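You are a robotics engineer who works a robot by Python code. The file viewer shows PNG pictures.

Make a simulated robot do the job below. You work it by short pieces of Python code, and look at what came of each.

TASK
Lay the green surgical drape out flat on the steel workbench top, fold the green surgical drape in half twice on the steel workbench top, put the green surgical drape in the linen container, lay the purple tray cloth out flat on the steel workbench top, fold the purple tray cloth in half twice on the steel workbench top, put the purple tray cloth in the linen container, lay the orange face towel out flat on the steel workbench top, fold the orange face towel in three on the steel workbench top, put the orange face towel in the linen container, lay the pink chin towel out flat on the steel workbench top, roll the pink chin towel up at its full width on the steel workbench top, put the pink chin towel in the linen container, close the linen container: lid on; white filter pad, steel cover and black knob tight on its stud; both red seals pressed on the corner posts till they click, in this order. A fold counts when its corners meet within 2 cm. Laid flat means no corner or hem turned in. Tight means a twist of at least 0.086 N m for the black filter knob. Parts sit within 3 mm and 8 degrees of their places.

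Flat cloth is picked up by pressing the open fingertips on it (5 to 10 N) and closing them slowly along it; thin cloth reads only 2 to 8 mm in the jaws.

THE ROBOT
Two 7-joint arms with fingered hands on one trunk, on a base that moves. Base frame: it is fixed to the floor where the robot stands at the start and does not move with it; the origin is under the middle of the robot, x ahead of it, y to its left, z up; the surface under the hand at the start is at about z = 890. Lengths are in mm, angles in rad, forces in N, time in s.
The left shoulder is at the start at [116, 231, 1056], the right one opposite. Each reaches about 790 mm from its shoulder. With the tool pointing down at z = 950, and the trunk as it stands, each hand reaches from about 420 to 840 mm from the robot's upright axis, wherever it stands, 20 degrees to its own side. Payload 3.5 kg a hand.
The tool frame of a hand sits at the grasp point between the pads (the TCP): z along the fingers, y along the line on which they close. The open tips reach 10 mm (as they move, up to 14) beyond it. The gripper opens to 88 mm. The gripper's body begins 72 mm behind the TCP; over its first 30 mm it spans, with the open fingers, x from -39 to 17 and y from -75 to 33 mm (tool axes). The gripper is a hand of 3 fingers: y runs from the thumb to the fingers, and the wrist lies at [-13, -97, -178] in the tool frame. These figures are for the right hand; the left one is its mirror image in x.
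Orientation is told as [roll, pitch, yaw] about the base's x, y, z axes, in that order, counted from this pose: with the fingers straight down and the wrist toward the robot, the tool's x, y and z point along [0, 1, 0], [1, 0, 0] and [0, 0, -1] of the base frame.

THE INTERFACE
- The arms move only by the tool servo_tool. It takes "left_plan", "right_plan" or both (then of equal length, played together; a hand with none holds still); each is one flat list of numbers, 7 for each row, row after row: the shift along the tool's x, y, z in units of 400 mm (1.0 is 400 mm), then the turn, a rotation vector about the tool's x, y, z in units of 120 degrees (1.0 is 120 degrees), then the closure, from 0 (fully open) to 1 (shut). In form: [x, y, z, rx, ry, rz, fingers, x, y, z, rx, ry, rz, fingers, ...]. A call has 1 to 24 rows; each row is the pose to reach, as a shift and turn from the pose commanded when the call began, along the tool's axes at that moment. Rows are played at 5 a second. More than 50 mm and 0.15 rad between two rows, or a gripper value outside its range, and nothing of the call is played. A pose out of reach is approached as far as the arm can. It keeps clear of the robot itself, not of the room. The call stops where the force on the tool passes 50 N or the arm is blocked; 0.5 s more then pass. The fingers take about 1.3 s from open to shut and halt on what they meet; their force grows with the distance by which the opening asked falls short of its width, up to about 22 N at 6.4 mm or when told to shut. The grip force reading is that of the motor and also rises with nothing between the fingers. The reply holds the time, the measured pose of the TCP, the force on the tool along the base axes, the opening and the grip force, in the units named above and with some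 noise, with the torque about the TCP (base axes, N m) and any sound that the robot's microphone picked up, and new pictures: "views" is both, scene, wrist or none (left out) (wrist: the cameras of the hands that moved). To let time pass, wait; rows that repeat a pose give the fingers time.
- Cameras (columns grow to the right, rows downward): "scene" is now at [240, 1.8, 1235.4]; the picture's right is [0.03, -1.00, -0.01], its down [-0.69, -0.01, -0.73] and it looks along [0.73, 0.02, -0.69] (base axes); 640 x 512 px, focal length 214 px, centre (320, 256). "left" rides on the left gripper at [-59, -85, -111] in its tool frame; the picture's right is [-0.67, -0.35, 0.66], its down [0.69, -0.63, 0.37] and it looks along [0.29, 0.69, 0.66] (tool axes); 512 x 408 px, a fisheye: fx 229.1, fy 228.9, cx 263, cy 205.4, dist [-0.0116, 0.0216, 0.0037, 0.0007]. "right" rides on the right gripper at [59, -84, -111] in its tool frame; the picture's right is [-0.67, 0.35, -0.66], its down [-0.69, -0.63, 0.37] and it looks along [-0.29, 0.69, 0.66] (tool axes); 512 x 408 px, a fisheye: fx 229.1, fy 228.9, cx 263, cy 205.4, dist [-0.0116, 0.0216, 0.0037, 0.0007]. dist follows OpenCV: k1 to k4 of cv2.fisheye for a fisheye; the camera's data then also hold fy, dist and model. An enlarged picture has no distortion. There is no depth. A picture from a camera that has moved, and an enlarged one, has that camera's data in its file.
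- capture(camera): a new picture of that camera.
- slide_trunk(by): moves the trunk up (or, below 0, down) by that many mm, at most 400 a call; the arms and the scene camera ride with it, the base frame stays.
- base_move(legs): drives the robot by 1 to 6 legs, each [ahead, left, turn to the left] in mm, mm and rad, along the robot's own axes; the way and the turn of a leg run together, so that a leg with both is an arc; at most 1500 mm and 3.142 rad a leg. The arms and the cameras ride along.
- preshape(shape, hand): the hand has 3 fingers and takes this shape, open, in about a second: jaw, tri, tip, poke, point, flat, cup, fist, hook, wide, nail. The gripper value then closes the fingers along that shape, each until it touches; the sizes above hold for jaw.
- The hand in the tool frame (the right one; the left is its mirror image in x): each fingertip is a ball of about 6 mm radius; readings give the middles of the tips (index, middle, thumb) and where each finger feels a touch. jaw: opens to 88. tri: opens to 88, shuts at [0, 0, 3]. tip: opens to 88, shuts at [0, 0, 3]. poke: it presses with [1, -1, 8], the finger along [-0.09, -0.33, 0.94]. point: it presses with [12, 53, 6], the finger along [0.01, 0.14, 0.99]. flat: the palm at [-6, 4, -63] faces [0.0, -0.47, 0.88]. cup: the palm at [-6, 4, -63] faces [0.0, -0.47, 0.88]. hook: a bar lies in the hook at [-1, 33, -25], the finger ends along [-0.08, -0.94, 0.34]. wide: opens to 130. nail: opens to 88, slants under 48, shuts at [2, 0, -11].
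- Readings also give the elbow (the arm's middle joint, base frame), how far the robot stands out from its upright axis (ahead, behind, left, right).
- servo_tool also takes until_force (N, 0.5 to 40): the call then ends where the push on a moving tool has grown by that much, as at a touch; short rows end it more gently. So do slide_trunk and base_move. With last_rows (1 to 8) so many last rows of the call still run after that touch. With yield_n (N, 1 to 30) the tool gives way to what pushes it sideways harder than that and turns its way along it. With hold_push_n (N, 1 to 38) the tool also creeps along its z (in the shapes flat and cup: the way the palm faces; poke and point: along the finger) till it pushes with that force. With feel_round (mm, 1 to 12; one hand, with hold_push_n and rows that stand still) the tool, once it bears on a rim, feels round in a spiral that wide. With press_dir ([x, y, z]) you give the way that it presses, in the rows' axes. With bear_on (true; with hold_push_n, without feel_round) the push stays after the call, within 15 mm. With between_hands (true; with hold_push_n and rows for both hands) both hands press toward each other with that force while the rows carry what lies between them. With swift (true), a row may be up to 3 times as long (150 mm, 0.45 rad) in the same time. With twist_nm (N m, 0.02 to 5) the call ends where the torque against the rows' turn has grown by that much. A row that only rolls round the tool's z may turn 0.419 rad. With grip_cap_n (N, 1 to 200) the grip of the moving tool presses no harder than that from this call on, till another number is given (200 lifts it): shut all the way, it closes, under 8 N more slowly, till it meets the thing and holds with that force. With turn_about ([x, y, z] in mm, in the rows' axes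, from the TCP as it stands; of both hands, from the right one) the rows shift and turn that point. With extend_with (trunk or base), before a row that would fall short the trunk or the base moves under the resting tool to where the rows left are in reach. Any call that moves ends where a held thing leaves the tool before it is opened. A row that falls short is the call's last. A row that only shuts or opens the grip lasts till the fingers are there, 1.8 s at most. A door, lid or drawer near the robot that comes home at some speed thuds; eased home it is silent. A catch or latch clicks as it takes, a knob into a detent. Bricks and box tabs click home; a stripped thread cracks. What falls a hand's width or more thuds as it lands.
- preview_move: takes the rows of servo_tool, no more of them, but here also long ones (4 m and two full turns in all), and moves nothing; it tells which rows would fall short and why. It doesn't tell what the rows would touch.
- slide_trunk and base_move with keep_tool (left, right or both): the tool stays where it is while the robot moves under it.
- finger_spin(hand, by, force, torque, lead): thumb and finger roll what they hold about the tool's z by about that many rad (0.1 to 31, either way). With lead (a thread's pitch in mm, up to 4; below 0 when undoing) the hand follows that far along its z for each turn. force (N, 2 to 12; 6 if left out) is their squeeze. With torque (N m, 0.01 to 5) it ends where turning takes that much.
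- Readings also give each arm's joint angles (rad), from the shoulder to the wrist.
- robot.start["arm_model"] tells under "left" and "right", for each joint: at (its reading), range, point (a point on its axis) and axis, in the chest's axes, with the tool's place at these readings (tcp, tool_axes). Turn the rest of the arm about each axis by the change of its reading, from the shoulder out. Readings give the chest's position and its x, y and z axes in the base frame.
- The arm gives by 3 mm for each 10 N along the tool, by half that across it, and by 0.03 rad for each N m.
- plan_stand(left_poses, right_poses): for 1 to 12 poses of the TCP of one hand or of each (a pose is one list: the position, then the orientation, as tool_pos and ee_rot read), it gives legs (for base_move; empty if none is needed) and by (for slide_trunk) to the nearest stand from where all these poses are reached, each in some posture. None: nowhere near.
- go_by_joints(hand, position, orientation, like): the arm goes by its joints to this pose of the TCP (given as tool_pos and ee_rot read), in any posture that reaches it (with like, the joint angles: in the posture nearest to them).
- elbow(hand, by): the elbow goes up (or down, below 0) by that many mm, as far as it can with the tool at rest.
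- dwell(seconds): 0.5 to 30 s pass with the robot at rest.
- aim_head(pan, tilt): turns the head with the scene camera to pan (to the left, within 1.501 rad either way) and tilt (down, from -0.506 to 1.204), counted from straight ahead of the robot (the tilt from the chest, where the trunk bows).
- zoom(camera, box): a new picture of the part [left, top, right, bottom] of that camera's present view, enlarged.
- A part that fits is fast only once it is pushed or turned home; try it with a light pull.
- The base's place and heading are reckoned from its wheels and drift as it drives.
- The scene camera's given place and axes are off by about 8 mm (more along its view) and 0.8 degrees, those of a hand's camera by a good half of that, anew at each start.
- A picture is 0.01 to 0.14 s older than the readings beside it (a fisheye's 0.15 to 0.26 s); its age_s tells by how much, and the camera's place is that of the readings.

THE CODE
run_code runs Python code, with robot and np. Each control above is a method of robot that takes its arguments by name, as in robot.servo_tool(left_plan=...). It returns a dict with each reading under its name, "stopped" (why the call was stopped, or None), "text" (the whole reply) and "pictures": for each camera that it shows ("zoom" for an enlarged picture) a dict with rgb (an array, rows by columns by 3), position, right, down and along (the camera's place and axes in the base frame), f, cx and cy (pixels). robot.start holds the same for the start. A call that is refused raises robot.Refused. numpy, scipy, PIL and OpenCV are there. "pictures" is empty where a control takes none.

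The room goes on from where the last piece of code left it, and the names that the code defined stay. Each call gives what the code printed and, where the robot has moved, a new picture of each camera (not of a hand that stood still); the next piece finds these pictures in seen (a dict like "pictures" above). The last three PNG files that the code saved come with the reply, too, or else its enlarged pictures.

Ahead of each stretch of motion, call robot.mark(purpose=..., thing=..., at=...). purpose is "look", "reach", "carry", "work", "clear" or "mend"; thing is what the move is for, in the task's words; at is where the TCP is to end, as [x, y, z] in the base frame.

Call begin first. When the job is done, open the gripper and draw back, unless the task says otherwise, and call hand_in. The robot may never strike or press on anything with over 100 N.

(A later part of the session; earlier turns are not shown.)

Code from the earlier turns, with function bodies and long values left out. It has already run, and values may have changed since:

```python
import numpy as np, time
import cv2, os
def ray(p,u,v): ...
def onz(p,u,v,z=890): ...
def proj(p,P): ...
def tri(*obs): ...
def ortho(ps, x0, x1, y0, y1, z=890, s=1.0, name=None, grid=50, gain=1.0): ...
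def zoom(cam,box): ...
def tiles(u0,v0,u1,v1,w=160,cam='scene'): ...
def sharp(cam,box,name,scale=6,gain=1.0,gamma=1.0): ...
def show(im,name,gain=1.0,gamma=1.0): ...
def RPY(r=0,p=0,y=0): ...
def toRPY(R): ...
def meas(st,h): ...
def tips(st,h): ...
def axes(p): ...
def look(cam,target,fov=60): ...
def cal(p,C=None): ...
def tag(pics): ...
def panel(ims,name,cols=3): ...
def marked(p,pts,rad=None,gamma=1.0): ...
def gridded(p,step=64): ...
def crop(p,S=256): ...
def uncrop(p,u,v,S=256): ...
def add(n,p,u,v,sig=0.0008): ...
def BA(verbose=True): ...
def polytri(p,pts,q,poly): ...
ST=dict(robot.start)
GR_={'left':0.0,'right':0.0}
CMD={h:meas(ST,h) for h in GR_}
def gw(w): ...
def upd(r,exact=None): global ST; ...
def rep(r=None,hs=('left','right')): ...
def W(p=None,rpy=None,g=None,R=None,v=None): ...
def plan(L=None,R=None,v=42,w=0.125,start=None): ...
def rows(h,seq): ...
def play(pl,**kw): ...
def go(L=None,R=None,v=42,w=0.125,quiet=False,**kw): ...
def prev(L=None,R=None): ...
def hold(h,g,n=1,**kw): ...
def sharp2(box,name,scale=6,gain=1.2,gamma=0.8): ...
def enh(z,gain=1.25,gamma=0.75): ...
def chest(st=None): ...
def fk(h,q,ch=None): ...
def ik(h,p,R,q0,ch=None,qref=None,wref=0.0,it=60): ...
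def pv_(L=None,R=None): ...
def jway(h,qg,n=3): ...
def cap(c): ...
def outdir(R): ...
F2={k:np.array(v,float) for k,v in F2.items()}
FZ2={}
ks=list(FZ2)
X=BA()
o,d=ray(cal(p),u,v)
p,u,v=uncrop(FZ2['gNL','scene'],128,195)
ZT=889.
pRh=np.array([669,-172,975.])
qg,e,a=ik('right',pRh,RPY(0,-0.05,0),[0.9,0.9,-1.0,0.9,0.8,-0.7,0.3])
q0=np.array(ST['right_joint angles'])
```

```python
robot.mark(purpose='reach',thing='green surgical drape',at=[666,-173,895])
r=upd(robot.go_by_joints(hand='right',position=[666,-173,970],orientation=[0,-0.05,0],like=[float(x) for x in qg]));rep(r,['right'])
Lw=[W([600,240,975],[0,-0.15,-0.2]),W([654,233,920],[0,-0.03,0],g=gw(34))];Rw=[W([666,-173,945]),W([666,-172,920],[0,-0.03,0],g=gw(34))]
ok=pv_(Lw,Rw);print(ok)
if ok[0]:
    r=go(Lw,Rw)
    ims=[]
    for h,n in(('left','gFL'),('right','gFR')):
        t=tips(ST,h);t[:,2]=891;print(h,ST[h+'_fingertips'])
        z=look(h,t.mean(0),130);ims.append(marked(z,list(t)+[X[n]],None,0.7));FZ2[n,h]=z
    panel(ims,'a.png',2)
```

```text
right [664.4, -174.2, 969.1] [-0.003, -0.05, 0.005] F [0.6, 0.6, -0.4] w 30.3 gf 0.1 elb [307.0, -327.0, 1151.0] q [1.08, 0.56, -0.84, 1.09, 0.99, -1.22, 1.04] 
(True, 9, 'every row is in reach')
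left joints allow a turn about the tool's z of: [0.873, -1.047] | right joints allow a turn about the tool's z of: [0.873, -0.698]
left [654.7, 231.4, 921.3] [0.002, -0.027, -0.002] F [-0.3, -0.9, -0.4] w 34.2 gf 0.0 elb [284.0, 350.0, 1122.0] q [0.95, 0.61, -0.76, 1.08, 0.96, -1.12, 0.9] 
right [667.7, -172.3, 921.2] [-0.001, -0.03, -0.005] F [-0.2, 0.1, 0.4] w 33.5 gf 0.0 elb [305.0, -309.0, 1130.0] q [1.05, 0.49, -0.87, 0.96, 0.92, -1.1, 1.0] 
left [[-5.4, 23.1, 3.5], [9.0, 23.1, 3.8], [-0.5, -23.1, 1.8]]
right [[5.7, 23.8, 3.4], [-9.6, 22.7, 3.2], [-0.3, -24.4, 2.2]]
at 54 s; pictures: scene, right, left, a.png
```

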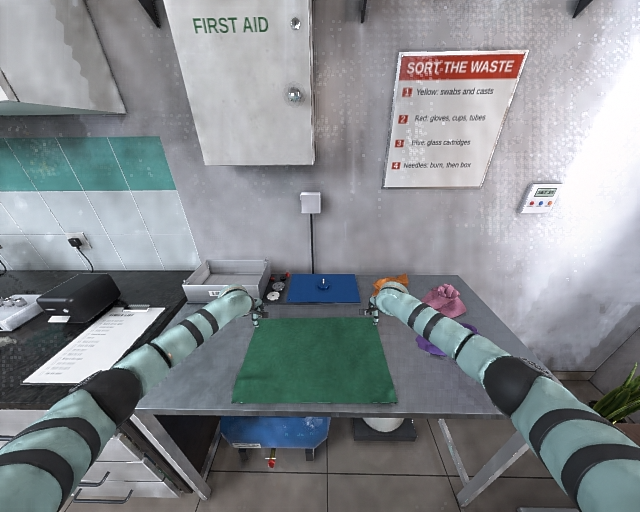

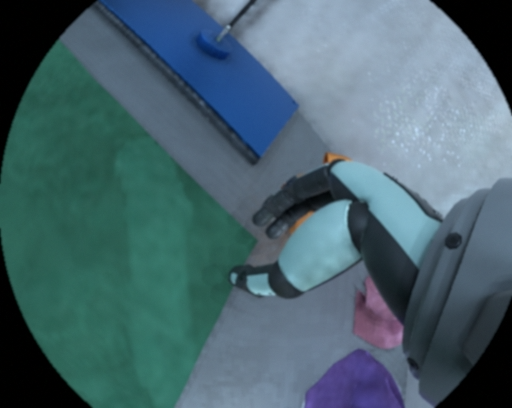

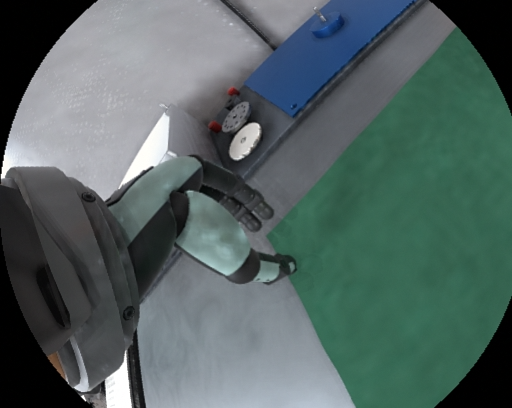

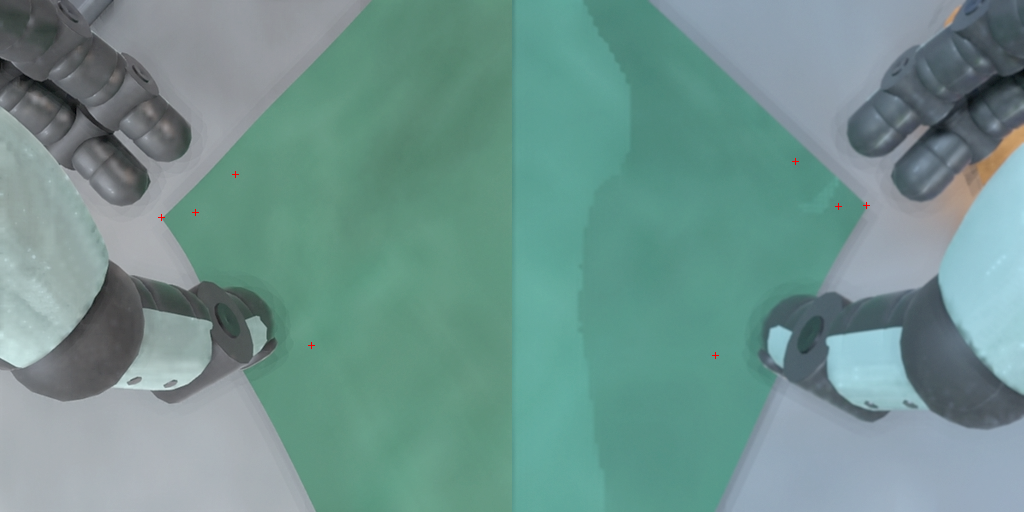

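```python
def pinch(hs,shift=0.0,n=8,push=6,zc=902):
    """hands hover over the spot; go down, press, close (moving `shift` along tool y meanwhile)"""
    ws={h:[W([CMD[h][0][0],CMD[h][0][1],zc])] for h in hs}
    r=go(ws.get('left'),ws.get('right'),v=14,quiet=True)
    pl={}
    for h in hs:
        p,R=CMD[h];g0=GR_[h];d=R[:,1].copy();d[2]=0;d/=np.linalg.norm(d)
        pl[h]=[(p,R,g0)]*3+[(p+d*shift*(i+1)/n,R,g0+(1-g0)*(i+1)/n) for i in range(n)]+[(p+d*shift,R,1.0)]*3
    r=play(pl,hold_push_n=push);rep(r,hs);return r
robot.mark(purpose='reach',thing='green surgical drape',at=[654,-172,898])
r=pinch(['left','right'],shift=-12)
print(r['text'])
panel([enh(look(h,np.array(ST[h+'_tool_pos']),110)) for h in('left','right')],'a.png',2)
```

```text
left joints allow a turn about the tool's z of: [0.873, -1.222] | right joints allow a turn about the tool's z of: [0.873, -0.873]
left [641.5, 230.4, 898.7] [0.0, -0.033, -0.001] F [0.0, -2.1, 7.2] w 5.3 gf 22.2 elb [274.0, 353.0, 1114.0] q [0.9, 0.6, -0.76, 1.1, 0.91, -1.08, 0.91] 
right [656.7, -168.5, 900.8] [-0.003, -0.036, -0.006] F [-0.5, 4.3, 5.6] w 5.6 gf 21.1 elb [298.0, -310.0, 1120.0] q [1.01, 0.48, -0.87, 0.97, 0.87, -1.07, 1.03] 
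clock: 58.8
left_tool_pos: [641.5, 230.4, 898.7]
left_ee_rot: [0.0, -0.033, -0.001]
left_force: [0.0, -2.1, 7.2]
left_mean force: [-0.15, -1.11, 6.14]
left_torque: [-0.04, -0.01, 0.0]
left_grip_width: 5.3
left_grasp_force: 22.2
left_shape: jaw
left_fingertips: [[-11.0, 6.3, 2.3], [10.1, 7.0, 1.7], [-1.1, -0.7, -0.5]]
left_joint angles: [0.895, 0.602, -0.763, 1.096, 0.908, -1.079, 0.911]
left_elbow: [274.0, 352.9, 1113.9]
right_tool_pos: [656.7, -168.5, 900.8]
right_ee_rot: [-0.003, -0.036, -0.006]
right_force: [-0.5, 4.3, 5.6]
right_mean force: [0.38, 2.53, 5.87]
right_torque: [-0.03, -0.05, -0.05]
right_grip_width: 5.6
right_grasp_force: 21.1
right_shape: jaw
right_fingertips: [[3.5, 6.4, 2.1], [-8.9, 9.7, 3.1], [-4.5, -0.1, -1.6]]
right_joint angles: [1.007, 0.478, -0.874, 0.974, 0.871, -1.07, 1.026]
right_elbow: [298.5, -310.3, 1119.9]
left joints allow a turn about the tool's z of: [0.873, -1.222]
right joints allow a turn about the tool's z of: [0.873, -0.873]
trunk travel left (down, up): [-328.0, 126.0]
robot x, y, heading: [-0.1, 1.6, 0.006]
stands out: [698.0, 230.0, 432.0, 386.0]
chest position: [-15.5, 0.8, 1253.9]
chest axes: [[0.999, 0.0, -0.045], [0.0, 1.0, -0.0005], [0.045, 0.0005, 0.999]]
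head pan, tilt: [0.026, 0.473]
at 59 s; pictures: scene, right, left, a.png
```

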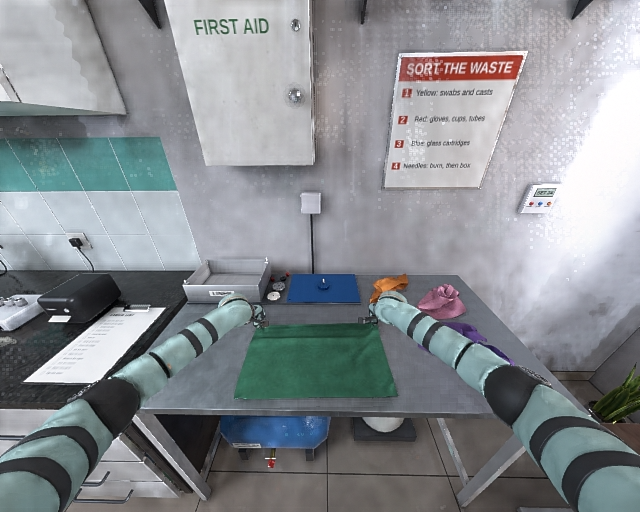

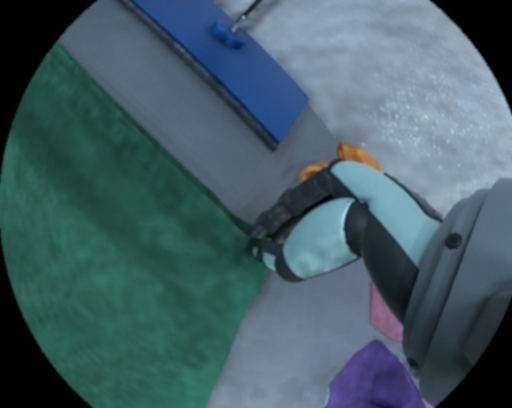

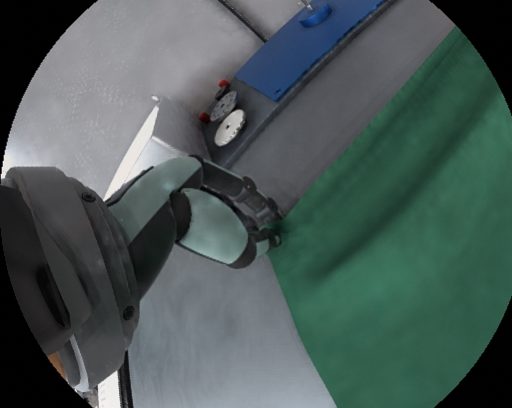

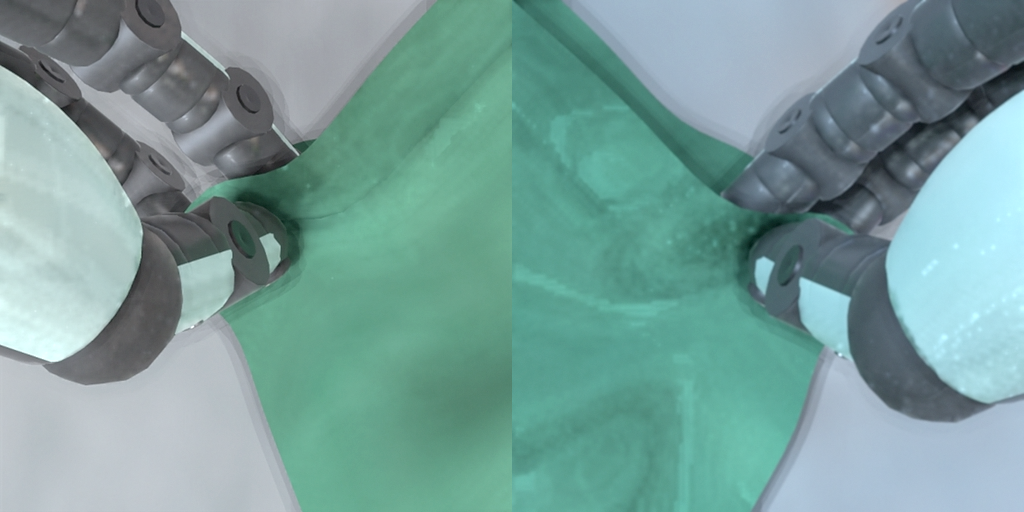

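```python
def mask_of(im,col):
    hsv=cv2.cvtColor(im,cv2.COLOR_RGB2HSV).astype(int);h,s,v=hsv[...,0],hsv[...,1],hsv[...,2]
    if col=='green': return (h>65)&(h<88)&(s>85)&(v>15)
    if col=='purple': return (h>120)&(h<145)&(s>70)&(v>15)
    if col=='orange': return (h>5)&(h<22)&(s>100)&(v>30)
    if col=='pink': return (h>150)&(h<175)&(s>45)&(v>30)
def top(x0=370,x1=790,y0=-280,y1=330,name='b.png',s=1.5,z=891,gain=1.3):
    b=cal(cap('scene'));uv=proj(b,np.array([[x,y,z] for x in(x0,x1) for y in(y0,y1)]))
    box=[int(max(0,uv[:,0].min()-1)),int(max(0,uv[:,1].min()-1)),int(min(640,uv[:,0].max()+2)),int(min(512,uv[:,1].max()+2))]
    base=cap('scene');ps=tiles(*box,w=110)
    for p in ps: p['cam']='scene';p['B']=base['B']
    raw=ortho([cal(p) for p in ps],x0,x1,y0,y1,z=z,s=s,name=name,gain=gain)
    return dict(im=raw,x1=x1,y1=y1,s=s,z=z)
def corners(T,col):
    m=mask_of(T['im'],col).astype(np.uint8);m=cv2.morphologyEx(m,cv2.MORPH_OPEN,np.ones((2,2),np.uint8))
    n,lab,stt,_=cv2.connectedComponentsWithStats(m);k=1+np.argmax(stt[1:,4]);r,c=np.nonzero(lab==k)
    P=np.stack([T['x1']-(r+.5)/T['s'],T['y1']-(c+.5)/T['s']],1)
    o={n:P[np.argmax(P@d)] for n,d in dict(NL=[-1,1],NR=[-1,-1],FL=[1,1],FR=[1,-1]).items()}
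    print({k:v.round().tolist() for k,v in o.items()},'area',round(len(r)/T['s']**2));return o
T=top(name=None);c0=corners(T,'green')
xl=c0['NL'][0]+54;xr=c0['NR'][0]+54;yl=c0['NL'][1]-15;yr=c0['NR'][1]+16
Lw=[W([632,231,935]),W([590,230,975],[0,-0.2,0]),W([520,228,975],[0,-0.45,0]),W([xl,yl,925],[0,-0.7,0])]
Rw=[W([645,-170,935]),W([600,-170,975],[0,-0.2,0]),W([528,-170,975],[0,-0.45,0]),W([xr,yr,925],[0,-0.7,0])]
ok=pv_(Lw,Rw);print(ok)
if ok[0]:
    robot.mark(purpose='work',thing='green surgical drape',at=[xr,yr,925])
    r=go(Lw,Rw,v=22)
    T=top()
    panel([enh(look(h,np.array(ST[h+'_tool_pos'])+[-15,0,-15],170)) for h in('left','right')],'a.png',2)
```

```text
{'NL': [405.0, 236.0], 'NR': [419.0, -193.0], 'FL': [657.0, 230.0], 'FR': [660.0, -190.0]} area 107980
(True, 8, 'every row is in reach')
left joints allow a turn about the tool's z of: [5.061, -1.396] | right joints allow a turn about the tool's z of: [1.396, -5.236]
left [458.9, 221.2, 925.3] [0.001, -0.69, 0.0] F [-1.5, -2.8, 0.2] w 1.7 gf 21.5 elb [67.0, 433.0, 1024.0] q [0.1, 0.77, -0.67, 2.07, -0.38, -1.01, 1.64] 
right [472.7, -178.3, 922.9] [0.009, -0.692, -0.009] F [0.3, 2.8, -0.1] w 4.5 gf 22.1 elb [122.0, -430.0, 1035.0] q [0.31, 0.77, -0.91, 2.02, -0.32, -1.23, 1.84]
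at 62 s; pictures: scene, right, left, b.png, a.png
```

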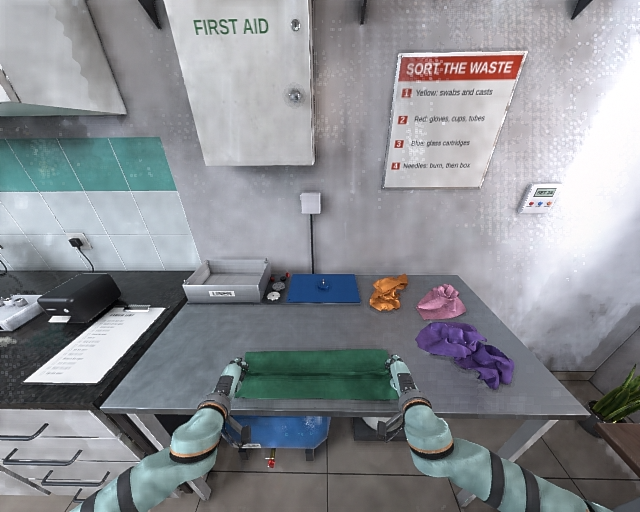

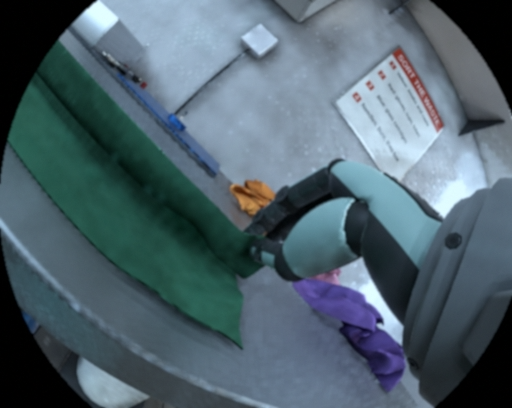

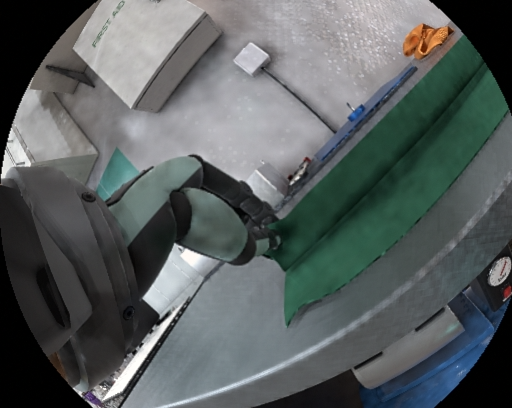

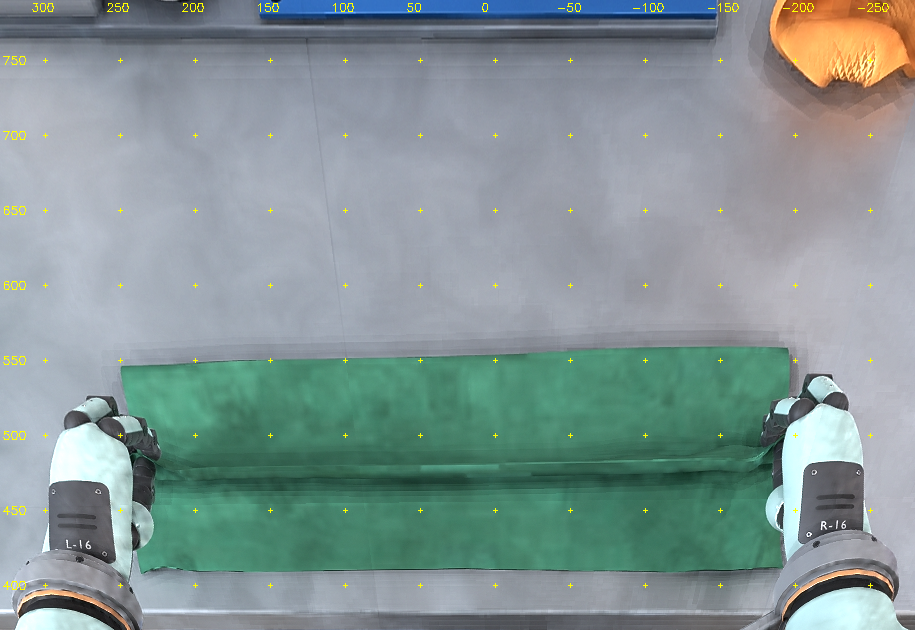

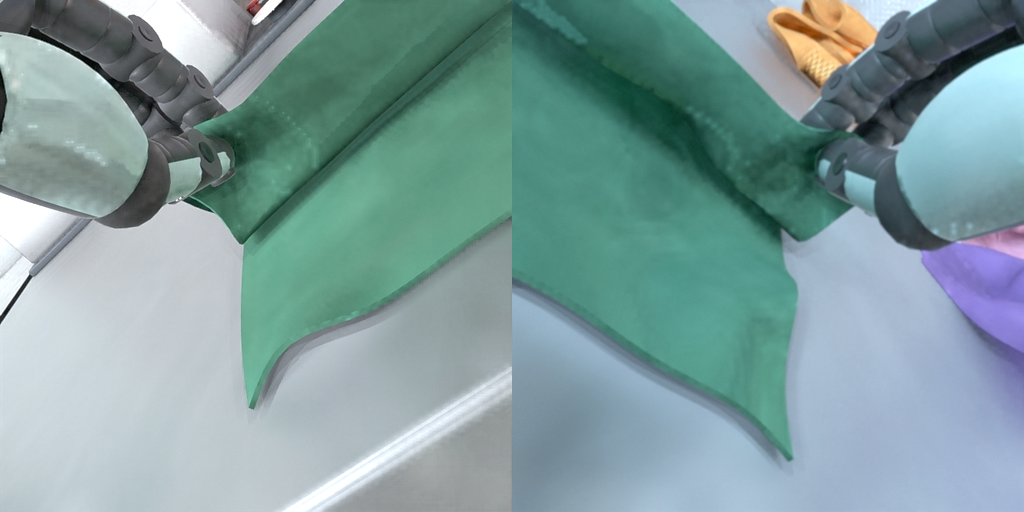

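```python
Lw=[W([446,220,909])];Rw=[W([458,-176,909])]
L2=[W([444,220,912],g=gw(16)),W([400,220,909],v=14),W([385,225,960],[0,-0.5,-0.1],g=gw(30))]
R2=[W([456,-176,912],g=gw(16)),W([412,-176,909],v=14),W([397,-181,960],[0,-0.5,0.1],g=gw(30))]
ok=pv_(Lw+L2,Rw+R2);print(ok)
if ok[0]:
    r=go(Lw,Rw,v=12)
    robot.mark(purpose='clear',thing='green surgical drape',at=[397,-181,960])
    r=go(L2[:1],R2[:1],quiet=True);r=go(L2[1:],R2[1:])
    T=top()
    panel([enh(look(h,np.array(P),130)) for h,P in(('left',[420,225,895.]),('right',[430,-180,895.]))],'a.png',2)
```

```text
(True, 8, 'every row is in reach')
left joints allow a turn about the tool's z of: [2.443, -1.396] | right joints allow a turn about the tool's z of: [1.396, -2.618]
left [445.8, 221.4, 908.0] [0.0, -0.69, 0.0] F [-0.7, -1.4, 0.4] w 1.7 gf 22.6 elb [56.0, 434.0, 1024.0] q [0.07, 0.77, -0.7, 2.06, -0.46, -1.0, 1.69] 
right [456.1, -177.3, 907.9] [0.009, -0.692, -0.009] F [-0.7, 1.6, -0.2] w 4.5 gf 22.3 elb [109.0, -428.0, 1027.0] q [0.27, 0.76, -0.93, 2.02, -0.39, -1.23, 1.87] 
left joints allow a turn about the tool's z of: [5.061, -1.396] | right joints allow a turn about the tool's z of: [1.396, -5.236]
left [385.3, 226.0, 960.0] [0.004, -0.495, -0.106] F [0.5, -0.1, 0.3] w 28.1 gf 0.1 elb [48.0, 488.0, 1076.0] q [0.03, 1.02, -0.62, 2.41, 0.05, -1.17, 1.52] 
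right [396.0, -183.4, 957.6] [0.003, -0.495, 0.102] F [-0.3, -1.1, 0.1] w 30.2 gf 0.0 elb [101.0, -472.0, 1074.0] q [0.25, 0.96, -0.86, 2.38, 0.07, -1.37, 1.68]
at 66 s; pictures: scene, right, left, b.png, a.png
```

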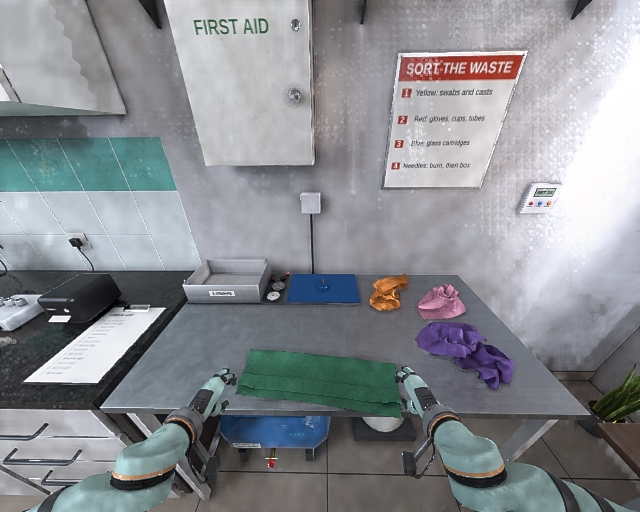

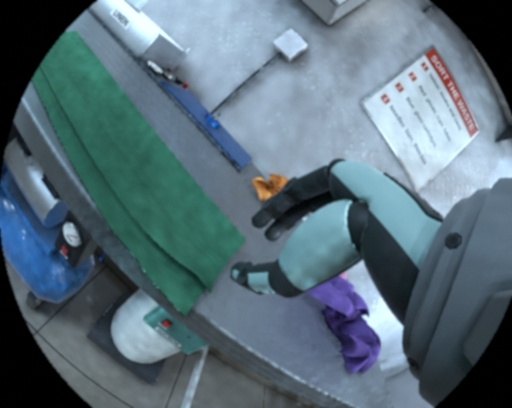

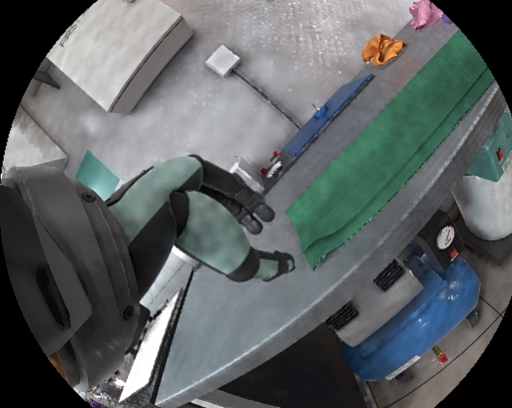

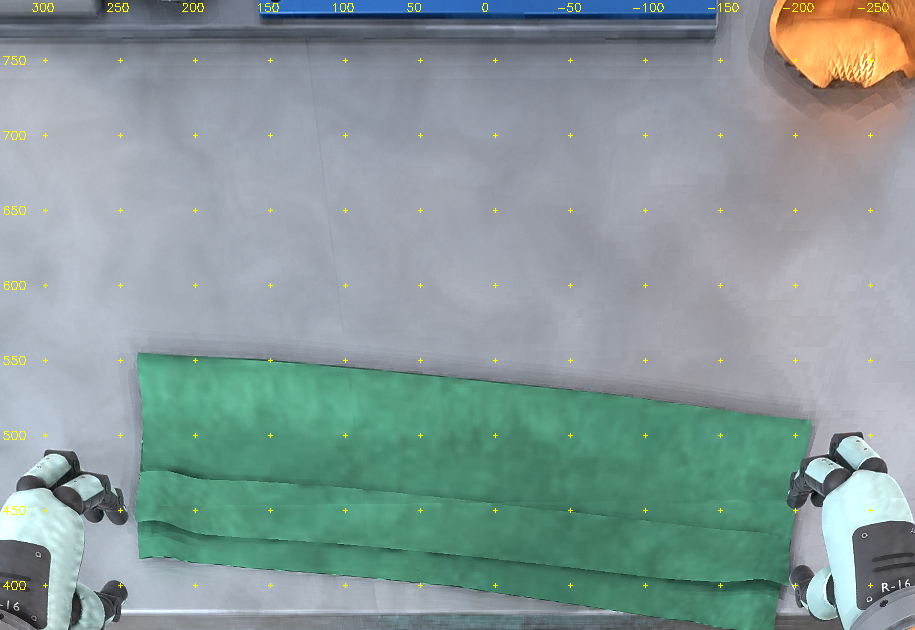

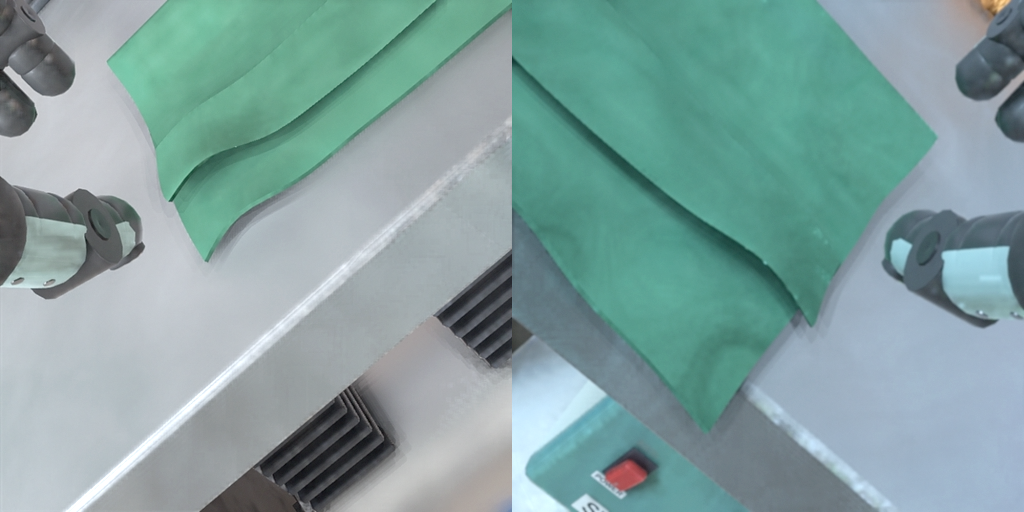

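```python
panel([enh(look('left',np.array([455,235,895.]),55),1.5),enh(look('right',np.array([420,-192,895.]),55),1.5),enh(look('scene',np.array([455,225,895.]),30),1.5),enh(look('scene',np.array([415,-180,895.]),30),1.5)],'a.png',2)
```

```text
at 66 s; pictures: a.png
```

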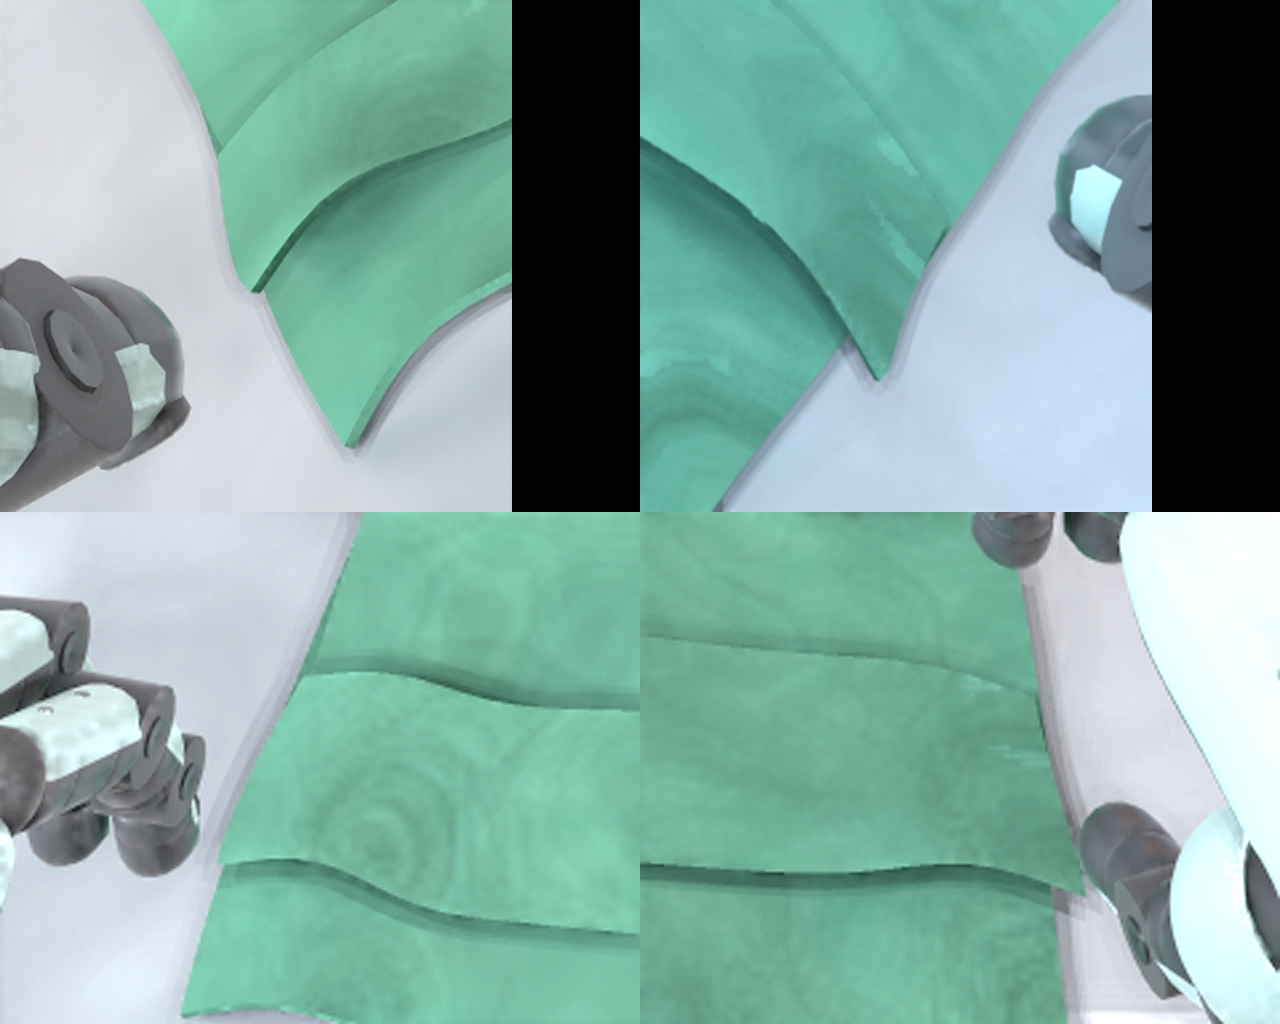

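```python
def tcp_for_finger(pf,R,w):  # TCP so that the middle of the two finger balls is at pf
    return np.array(pf,float)-R@np.array([0,w/2+6,3.3])
def down_dir(h): return [float(x) for x in CMD[h][1].T@np.array([0,0,-1.])]
Rm=RPY(0,-0.3,0);w=30
pf=np.array([464,212,ZT+6+9]);p=tcp_for_finger(pf,Rm,w);print(p,p+Rm@[0,-21,2])
Rm=RPY(0,0.25,0);p=tcp_for_finger(pf,Rm,w);print(p,p+Rm@[0,-21,2])
Lw=[W(p+[0,0,25],R=Rm,g=gw(w)),W(p,v=14)]
ok=pv_(Lw+[W(p+[-62,0,0])]);print(ok)
if ok[0]:
    robot.mark(purpose='mend',thing='green surgical drape',at=(p+[-62,0,0]).tolist())
    r=go(Lw)
    p0=CMD['left'][0].copy();R_=CMD['left'][1]
    pl={'left':[(p0,R_,gw(w))]*4+[(p0+[-62*(i+1)/10,0,0],R_,gw(w)) for i in range(10)]}
    r=play(pl,hold_push_n=2.5,press_dir=down_dir('left'));rep(r,['left'])
    T=top(340,640)
    panel([enh(look('left',np.array([410,215,895.]),130))],'a.png',1)
```

```text
[443.  212.  900.9] [423.5 212.  892.8]
[444.5 212.  912.4] [423.6 212.  915.7]
(True, 11, 'every row is in reach')
left joints allow a turn about the tool's z of: [2.618, -1.047]
left [444.5, 213.0, 913.1] [0.002, 0.257, 0.003] F [0.1, -0.9, -0.3] w 28.2 gf 0.1 elb [198.0, 436.0, 1092.0] q [0.6, 0.84, -0.7, 1.91, 1.24, -1.75, 1.44] 
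left joints allow a turn about the tool's z of: [2.793, -0.873]
left [383.3, 214.5, 907.5] [0.004, 0.25, 0.002] F [0.8, -0.3, 2.2] w 31.5 gf 0.1 elb [161.0, 454.0, 1084.0] q [0.47, 0.92, -0.72, 2.13, 1.2, -1.79, 1.57]
at 72 s; pictures: scene, left, b.png, a.png
```

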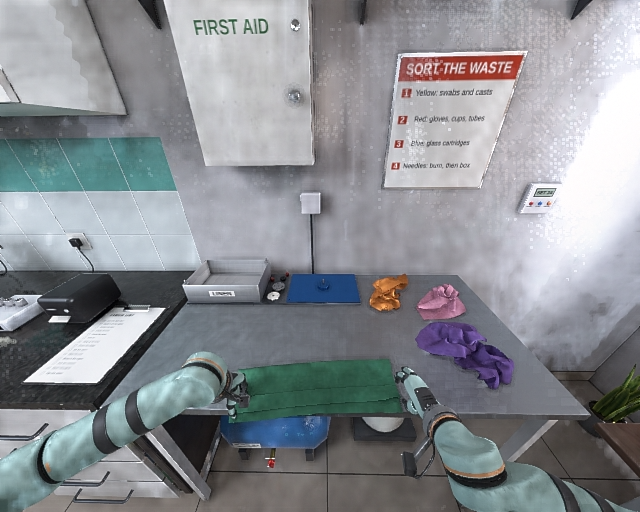

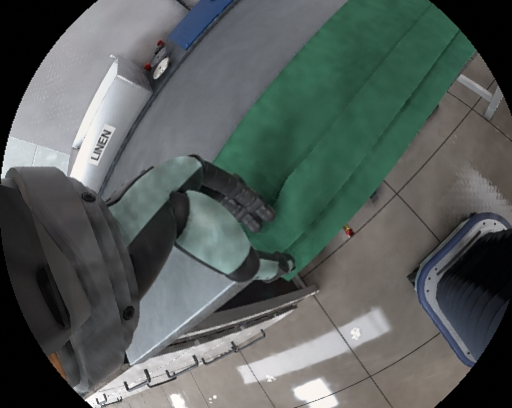

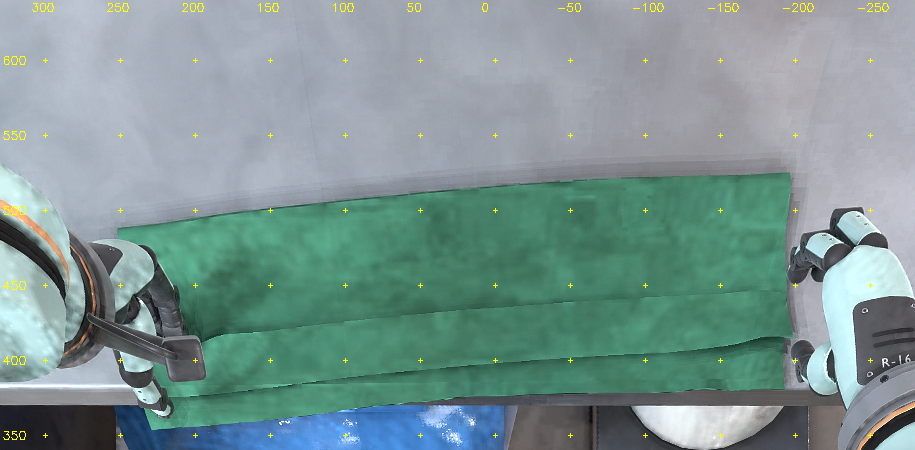

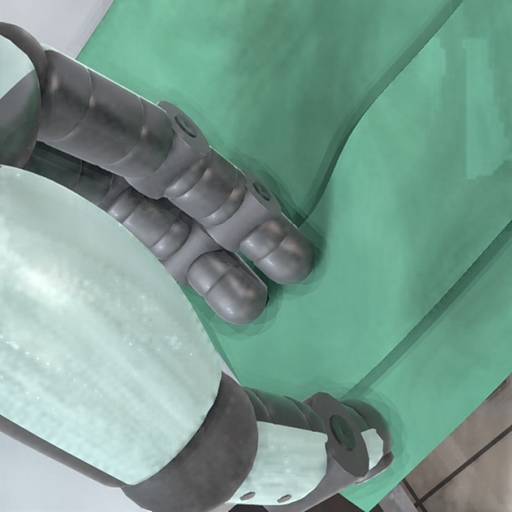

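```python
Rm=RPY(0,0.2,0.1);w=30
pf=np.array([430,-165,ZT+6+8]);p=tcp_for_finger(pf,Rm,w)
robot.mark(purpose='mend',thing='green surgical drape',at=(p+[-26,0,0]).tolist())
r=go(R=[W(p+[0,0,20],R=Rm,g=gw(w)),W(p,v=14)],quiet=True)
p0=CMD['right'][0].copy();R_=CMD['right'][1]
pl={'right':[(p0,R_,gw(w))]*4+[(p0+[-26*(i+1)/5,0,0],R_,gw(w)) for i in range(5)]}
r=play(pl,hold_push_n=2.5,press_dir=down_dir('right'));rep(r)
Lw=[W(CMD['left'][0]+[-3,0,22]),W([335,216,935],[0,-0.5,-0.25]),W([326,222,910],[0,-0.8,-0.3],g=gw(30))]
Rw=[W(CMD['right'][0]+[-3,0,22]),W([340,-176,935],[0,-0.5,0.25]),W([328,-182,910],[0,-0.8,0.3],g=gw(30))]
ok=pv_(Lw,Rw);print(ok)
if ok[0]:
    r=go(Lw,Rw)
    T=top(320,600)
    zl=look('left',np.array([360,220,890.]),130);zr=look('right',np.array([360,-180,890.]),130)
    panel([enh(zl),enh(zr)],'a.png',2)
```

```text
right joints allow a turn about the tool's z of: [0.698, -5.236]
left [382.9, 214.4, 907.8] [0.004, 0.252, 0.002] F [-0.3, 0.7, 2.2] w 30.1 gf 0.1 elb [159.0, 458.0, 1086.0] q [0.47, 0.92, -0.72, 2.13, 1.2, -1.79, 1.57] 
right [384.6, -164.5, 906.5] [0.002, 0.2, 0.103] F [-1.0, 1.0, 3.1] w 30.5 gf 0.0 elb [184.0, -434.0, 1078.0] q [0.55, 0.84, -0.84, 2.14, 1.11, -1.78, 1.58] 
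(True, 11, 'every row is in reach')
left joints allow a turn about the tool's z of: [4.014, -1.396] | right joints allow a turn about the tool's z of: [1.571, -5.061]
left [325.9, 222.1, 910.7] [0.0, -0.796, -0.298] F [0.1, 0.0, 0.1] w 29.9 gf 0.0 elb [-100.0, 426.0, 1042.0] q [-0.48, 0.72, -0.4, 2.2, -1.29, -0.28, 1.86] 
right [327.1, -183.7, 910.0] [0.002, -0.802, 0.296] F [-0.5, -0.6, -1.0] w 31.5 gf 0.1 elb [-4.0, -474.0, 1066.0] q [-0.14, 0.98, -0.89, 2.22, -1.05, -0.85, 2.05]
at 80 s; pictures: scene, right, left, b.png, a.png
```

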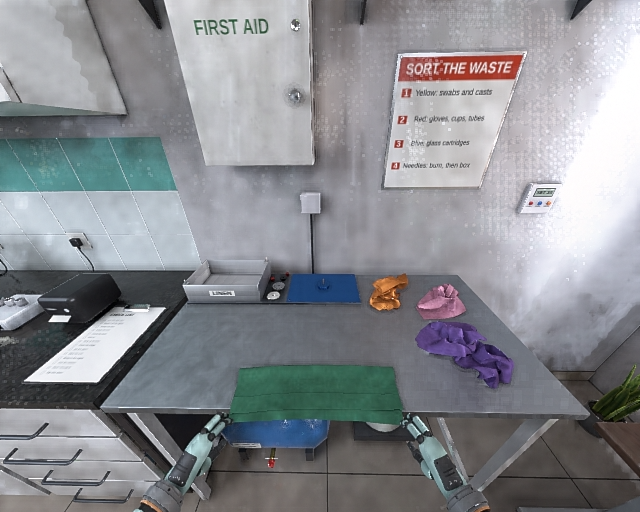

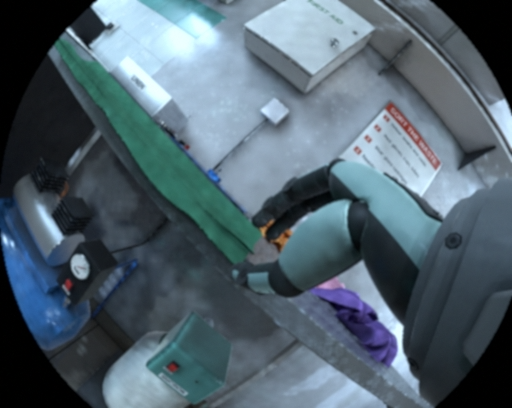

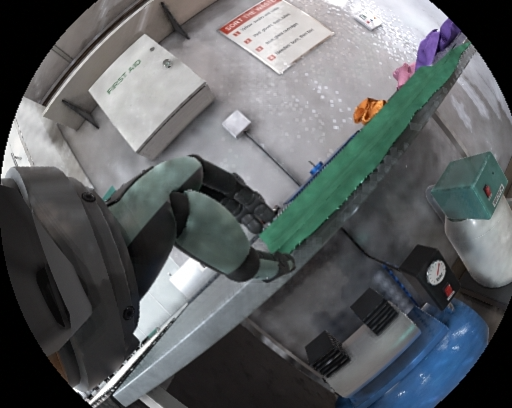

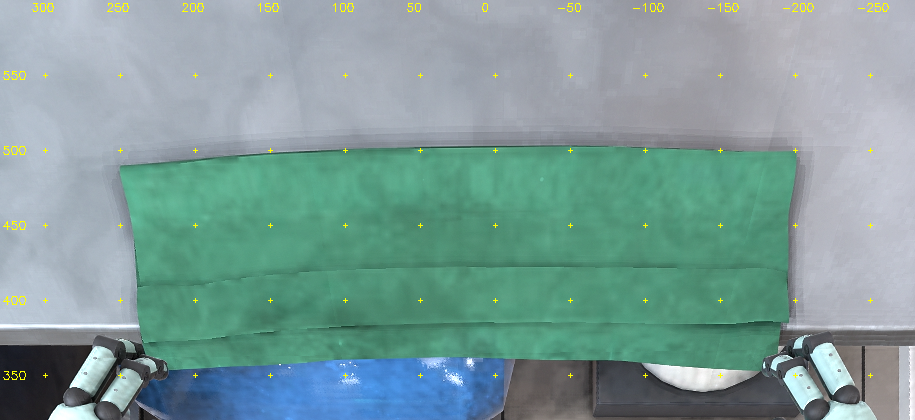

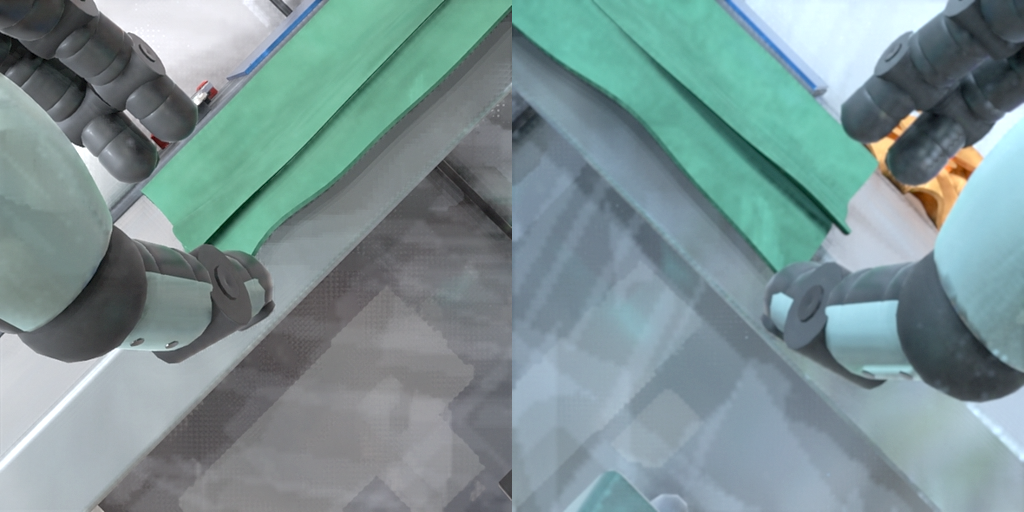

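```python
def edge3d(Papp,z,poly):
    """Papp: point as seen in the top-down map; poly: the same edge in a hand picture z"""
    s=cal(cap('scene'));u,v=proj(s,np.array(Papp,float));z=cal(z);poly=np.array(poly,float)
    dense=np.concatenate([np.linspace(poly[i],poly[i+1],40) for i in range(len(poly)-1)])
    return min((tri((s,u,v),(z,a,b)) for a,b in dense),key=lambda t:t[1][0])
pl_=[(245,268),(254,255),(270,232),(300,207),(330,185),(370,145),(440,80)]
pr_=[(275,282),(262,268),(210,220),(160,165),(110,105),(60,68)]
for y,x in((215,354),(200,354),(180,356)): print(edge3d([x,y,891],zl,pl_))
for y,x in((-175,353),(-160,354),(-140,356)): print(edge3d([x,y,891],zr,pr_))
print(edge3d([372,225,891],zl,[(200,245),(260,190),(330,120)]))
z=look('scene',np.array([360,220,890.]),30);z2=look('scene',np.array([360,-180,890.]),30)
panel([marked(z,[np.array([354,215,891.]),np.array([354,230,891.])],None,.7),marked(z2,[np.array([353,-175,891.]),np.array([353,-190,891.])],None,.7)],'a.png',2)
```

```text
(array([356. , 216.7, 886.3]), [0.0, 0.0])
(array([356.5, 202. , 885.1]), [0.0, 0.0])
(array([359. , 182.1, 883.8]), [0.1, 0.1])
(array([ 356.5, -177.5,  882.5]), [0.0, 0.0])
(array([ 357.7, -162.4,  882.1]), [0.0, 0.0])
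(array([ 359.5, -142. ,  882.9]), [0.1, 0.1])
(array([370.9, 224.1, 893.6]), [0.0, 0.0])
at 80 s; pictures: a.png
```

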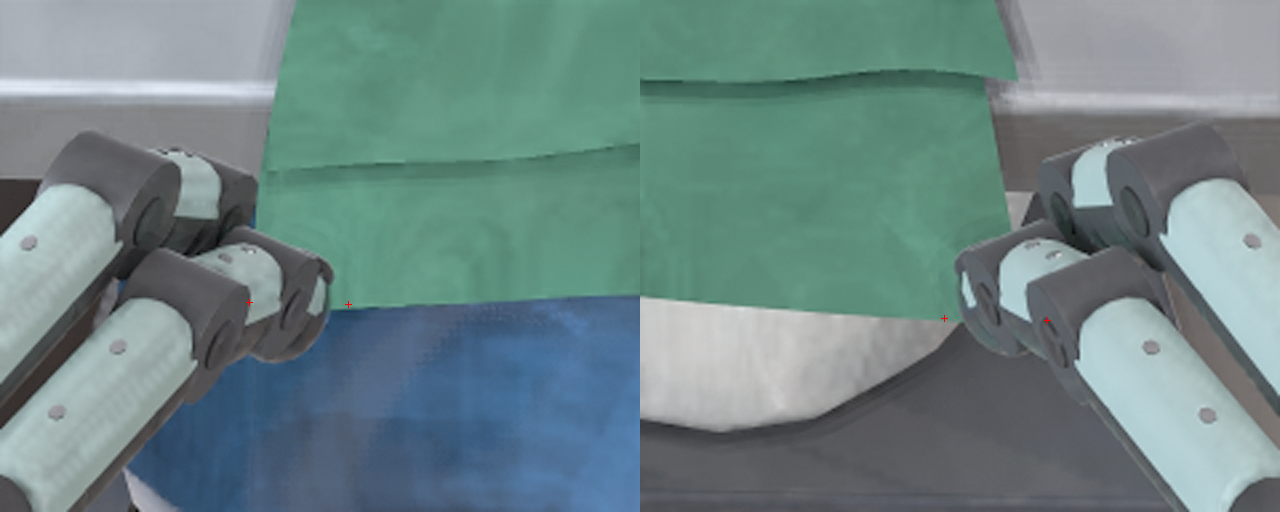

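```python
Lw=[W([338,222,890],[0,-0.95,-0.25],g=gw(26)),W([360,216,890],v=14)]
Rw=[W([340,-182,888],[0,-0.95,0.25],g=gw(26)),W([365,-176,887.5],v=14)]
L2=[W([362,216,930]),W([400,217,1080],[0,-0.7,-0.3]),W([470,218,1215],[0,-0.5,-0.3])]
R2=[W([366,-176,930]),W([400,-177,1080],[0,-0.7,0.3]),W([470,-178,1215],[0,-0.5,0.3])]
ok=pv_(Lw+L2,Rw+R2);print(ok)
if ok[0]:
    robot.mark(purpose='mend',thing='green surgical drape',at=[470,-178,1215])
    r=go(Lw,Rw,quiet=True)
    r=go([W(g=1.0),W(),W(),W()],[W(g=1.0),W(),W(),W()])
    zl=look('left',np.array([362,216,890.]),110);zr=look('right',np.array([365,-176,890.]),110)
    panel([enh(zl),enh(zr)],'b.png',2)
```

```text
(False, 13, 'left hand would fall short: row 8, 9, 10, 11, 12, 13 (row 8: joint 4 at its end (1 is at the shoulder); short by 4.0 mm and 0.0 rad; another posture of the arm reaches the last pose; with extend_with the robot looks for a place fr')
at 80 s; pictures: scene
```

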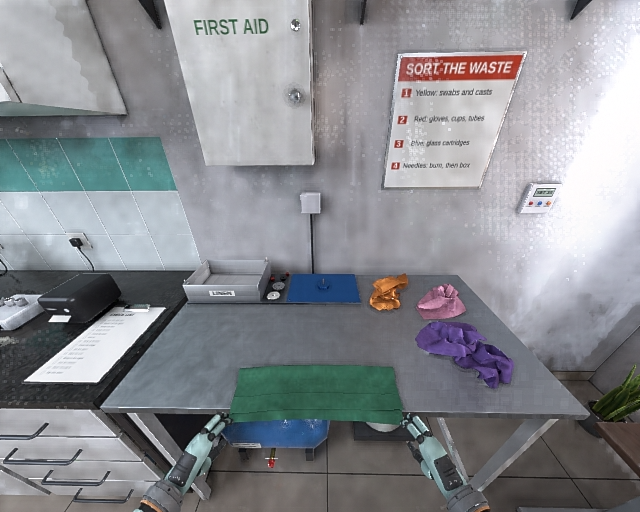

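```python
L2=[W([366,216,930]),W([440,217,1060],[0,-0.55,-0.25]),W([490,218,1215],[0,-0.3,-0.25])]
R2=[W([370,-176,930]),W([440,-177,1060],[0,-0.55,0.25]),W([490,-178,1215],[0,-0.3,0.25])]
ok=pv_(Lw+L2,Rw+R2);print(ok)
if ok[0]:
    robot.mark(purpose='mend',thing='green surgical drape',at=[490,-178,1215])
    r=go(Lw,Rw,quiet=True)
    r=hold(['left','right'],1.0,n=3)
    zl=look('left',np.array([362,216,890.]),110);zr=look('right',np.array([365,-176,890.]),110)
    panel([enh(zl),enh(zr)],'b.png',2)
```

```text
(True, 13, 'every row is in reach')
left joints allow a turn about the tool's z of: [3.142, -1.222] | right joints allow a turn about the tool's z of: [1.571, -5.061]
left [358.4, 214.7, 889.4] [-0.005, -0.949, -0.25] F [0.4, -0.6, 0.9] w 0.1 gf 22.1 elb [-66.0, 408.0, 1017.0] q [-0.34, 0.65, -0.5, 1.97, -1.84, -0.48, 2.48] 
right [364.5, -175.0, 887.1] [0.005, -0.949, 0.239] F [-0.3, 1.2, 2.3] w 3.4 gf 22.4 elb [4.0, -442.0, 1029.0] q [-0.08, 0.81, -0.89, 1.98, -1.34, -0.89, 2.31]
at 84 s; pictures: scene, right, left, b.png
```

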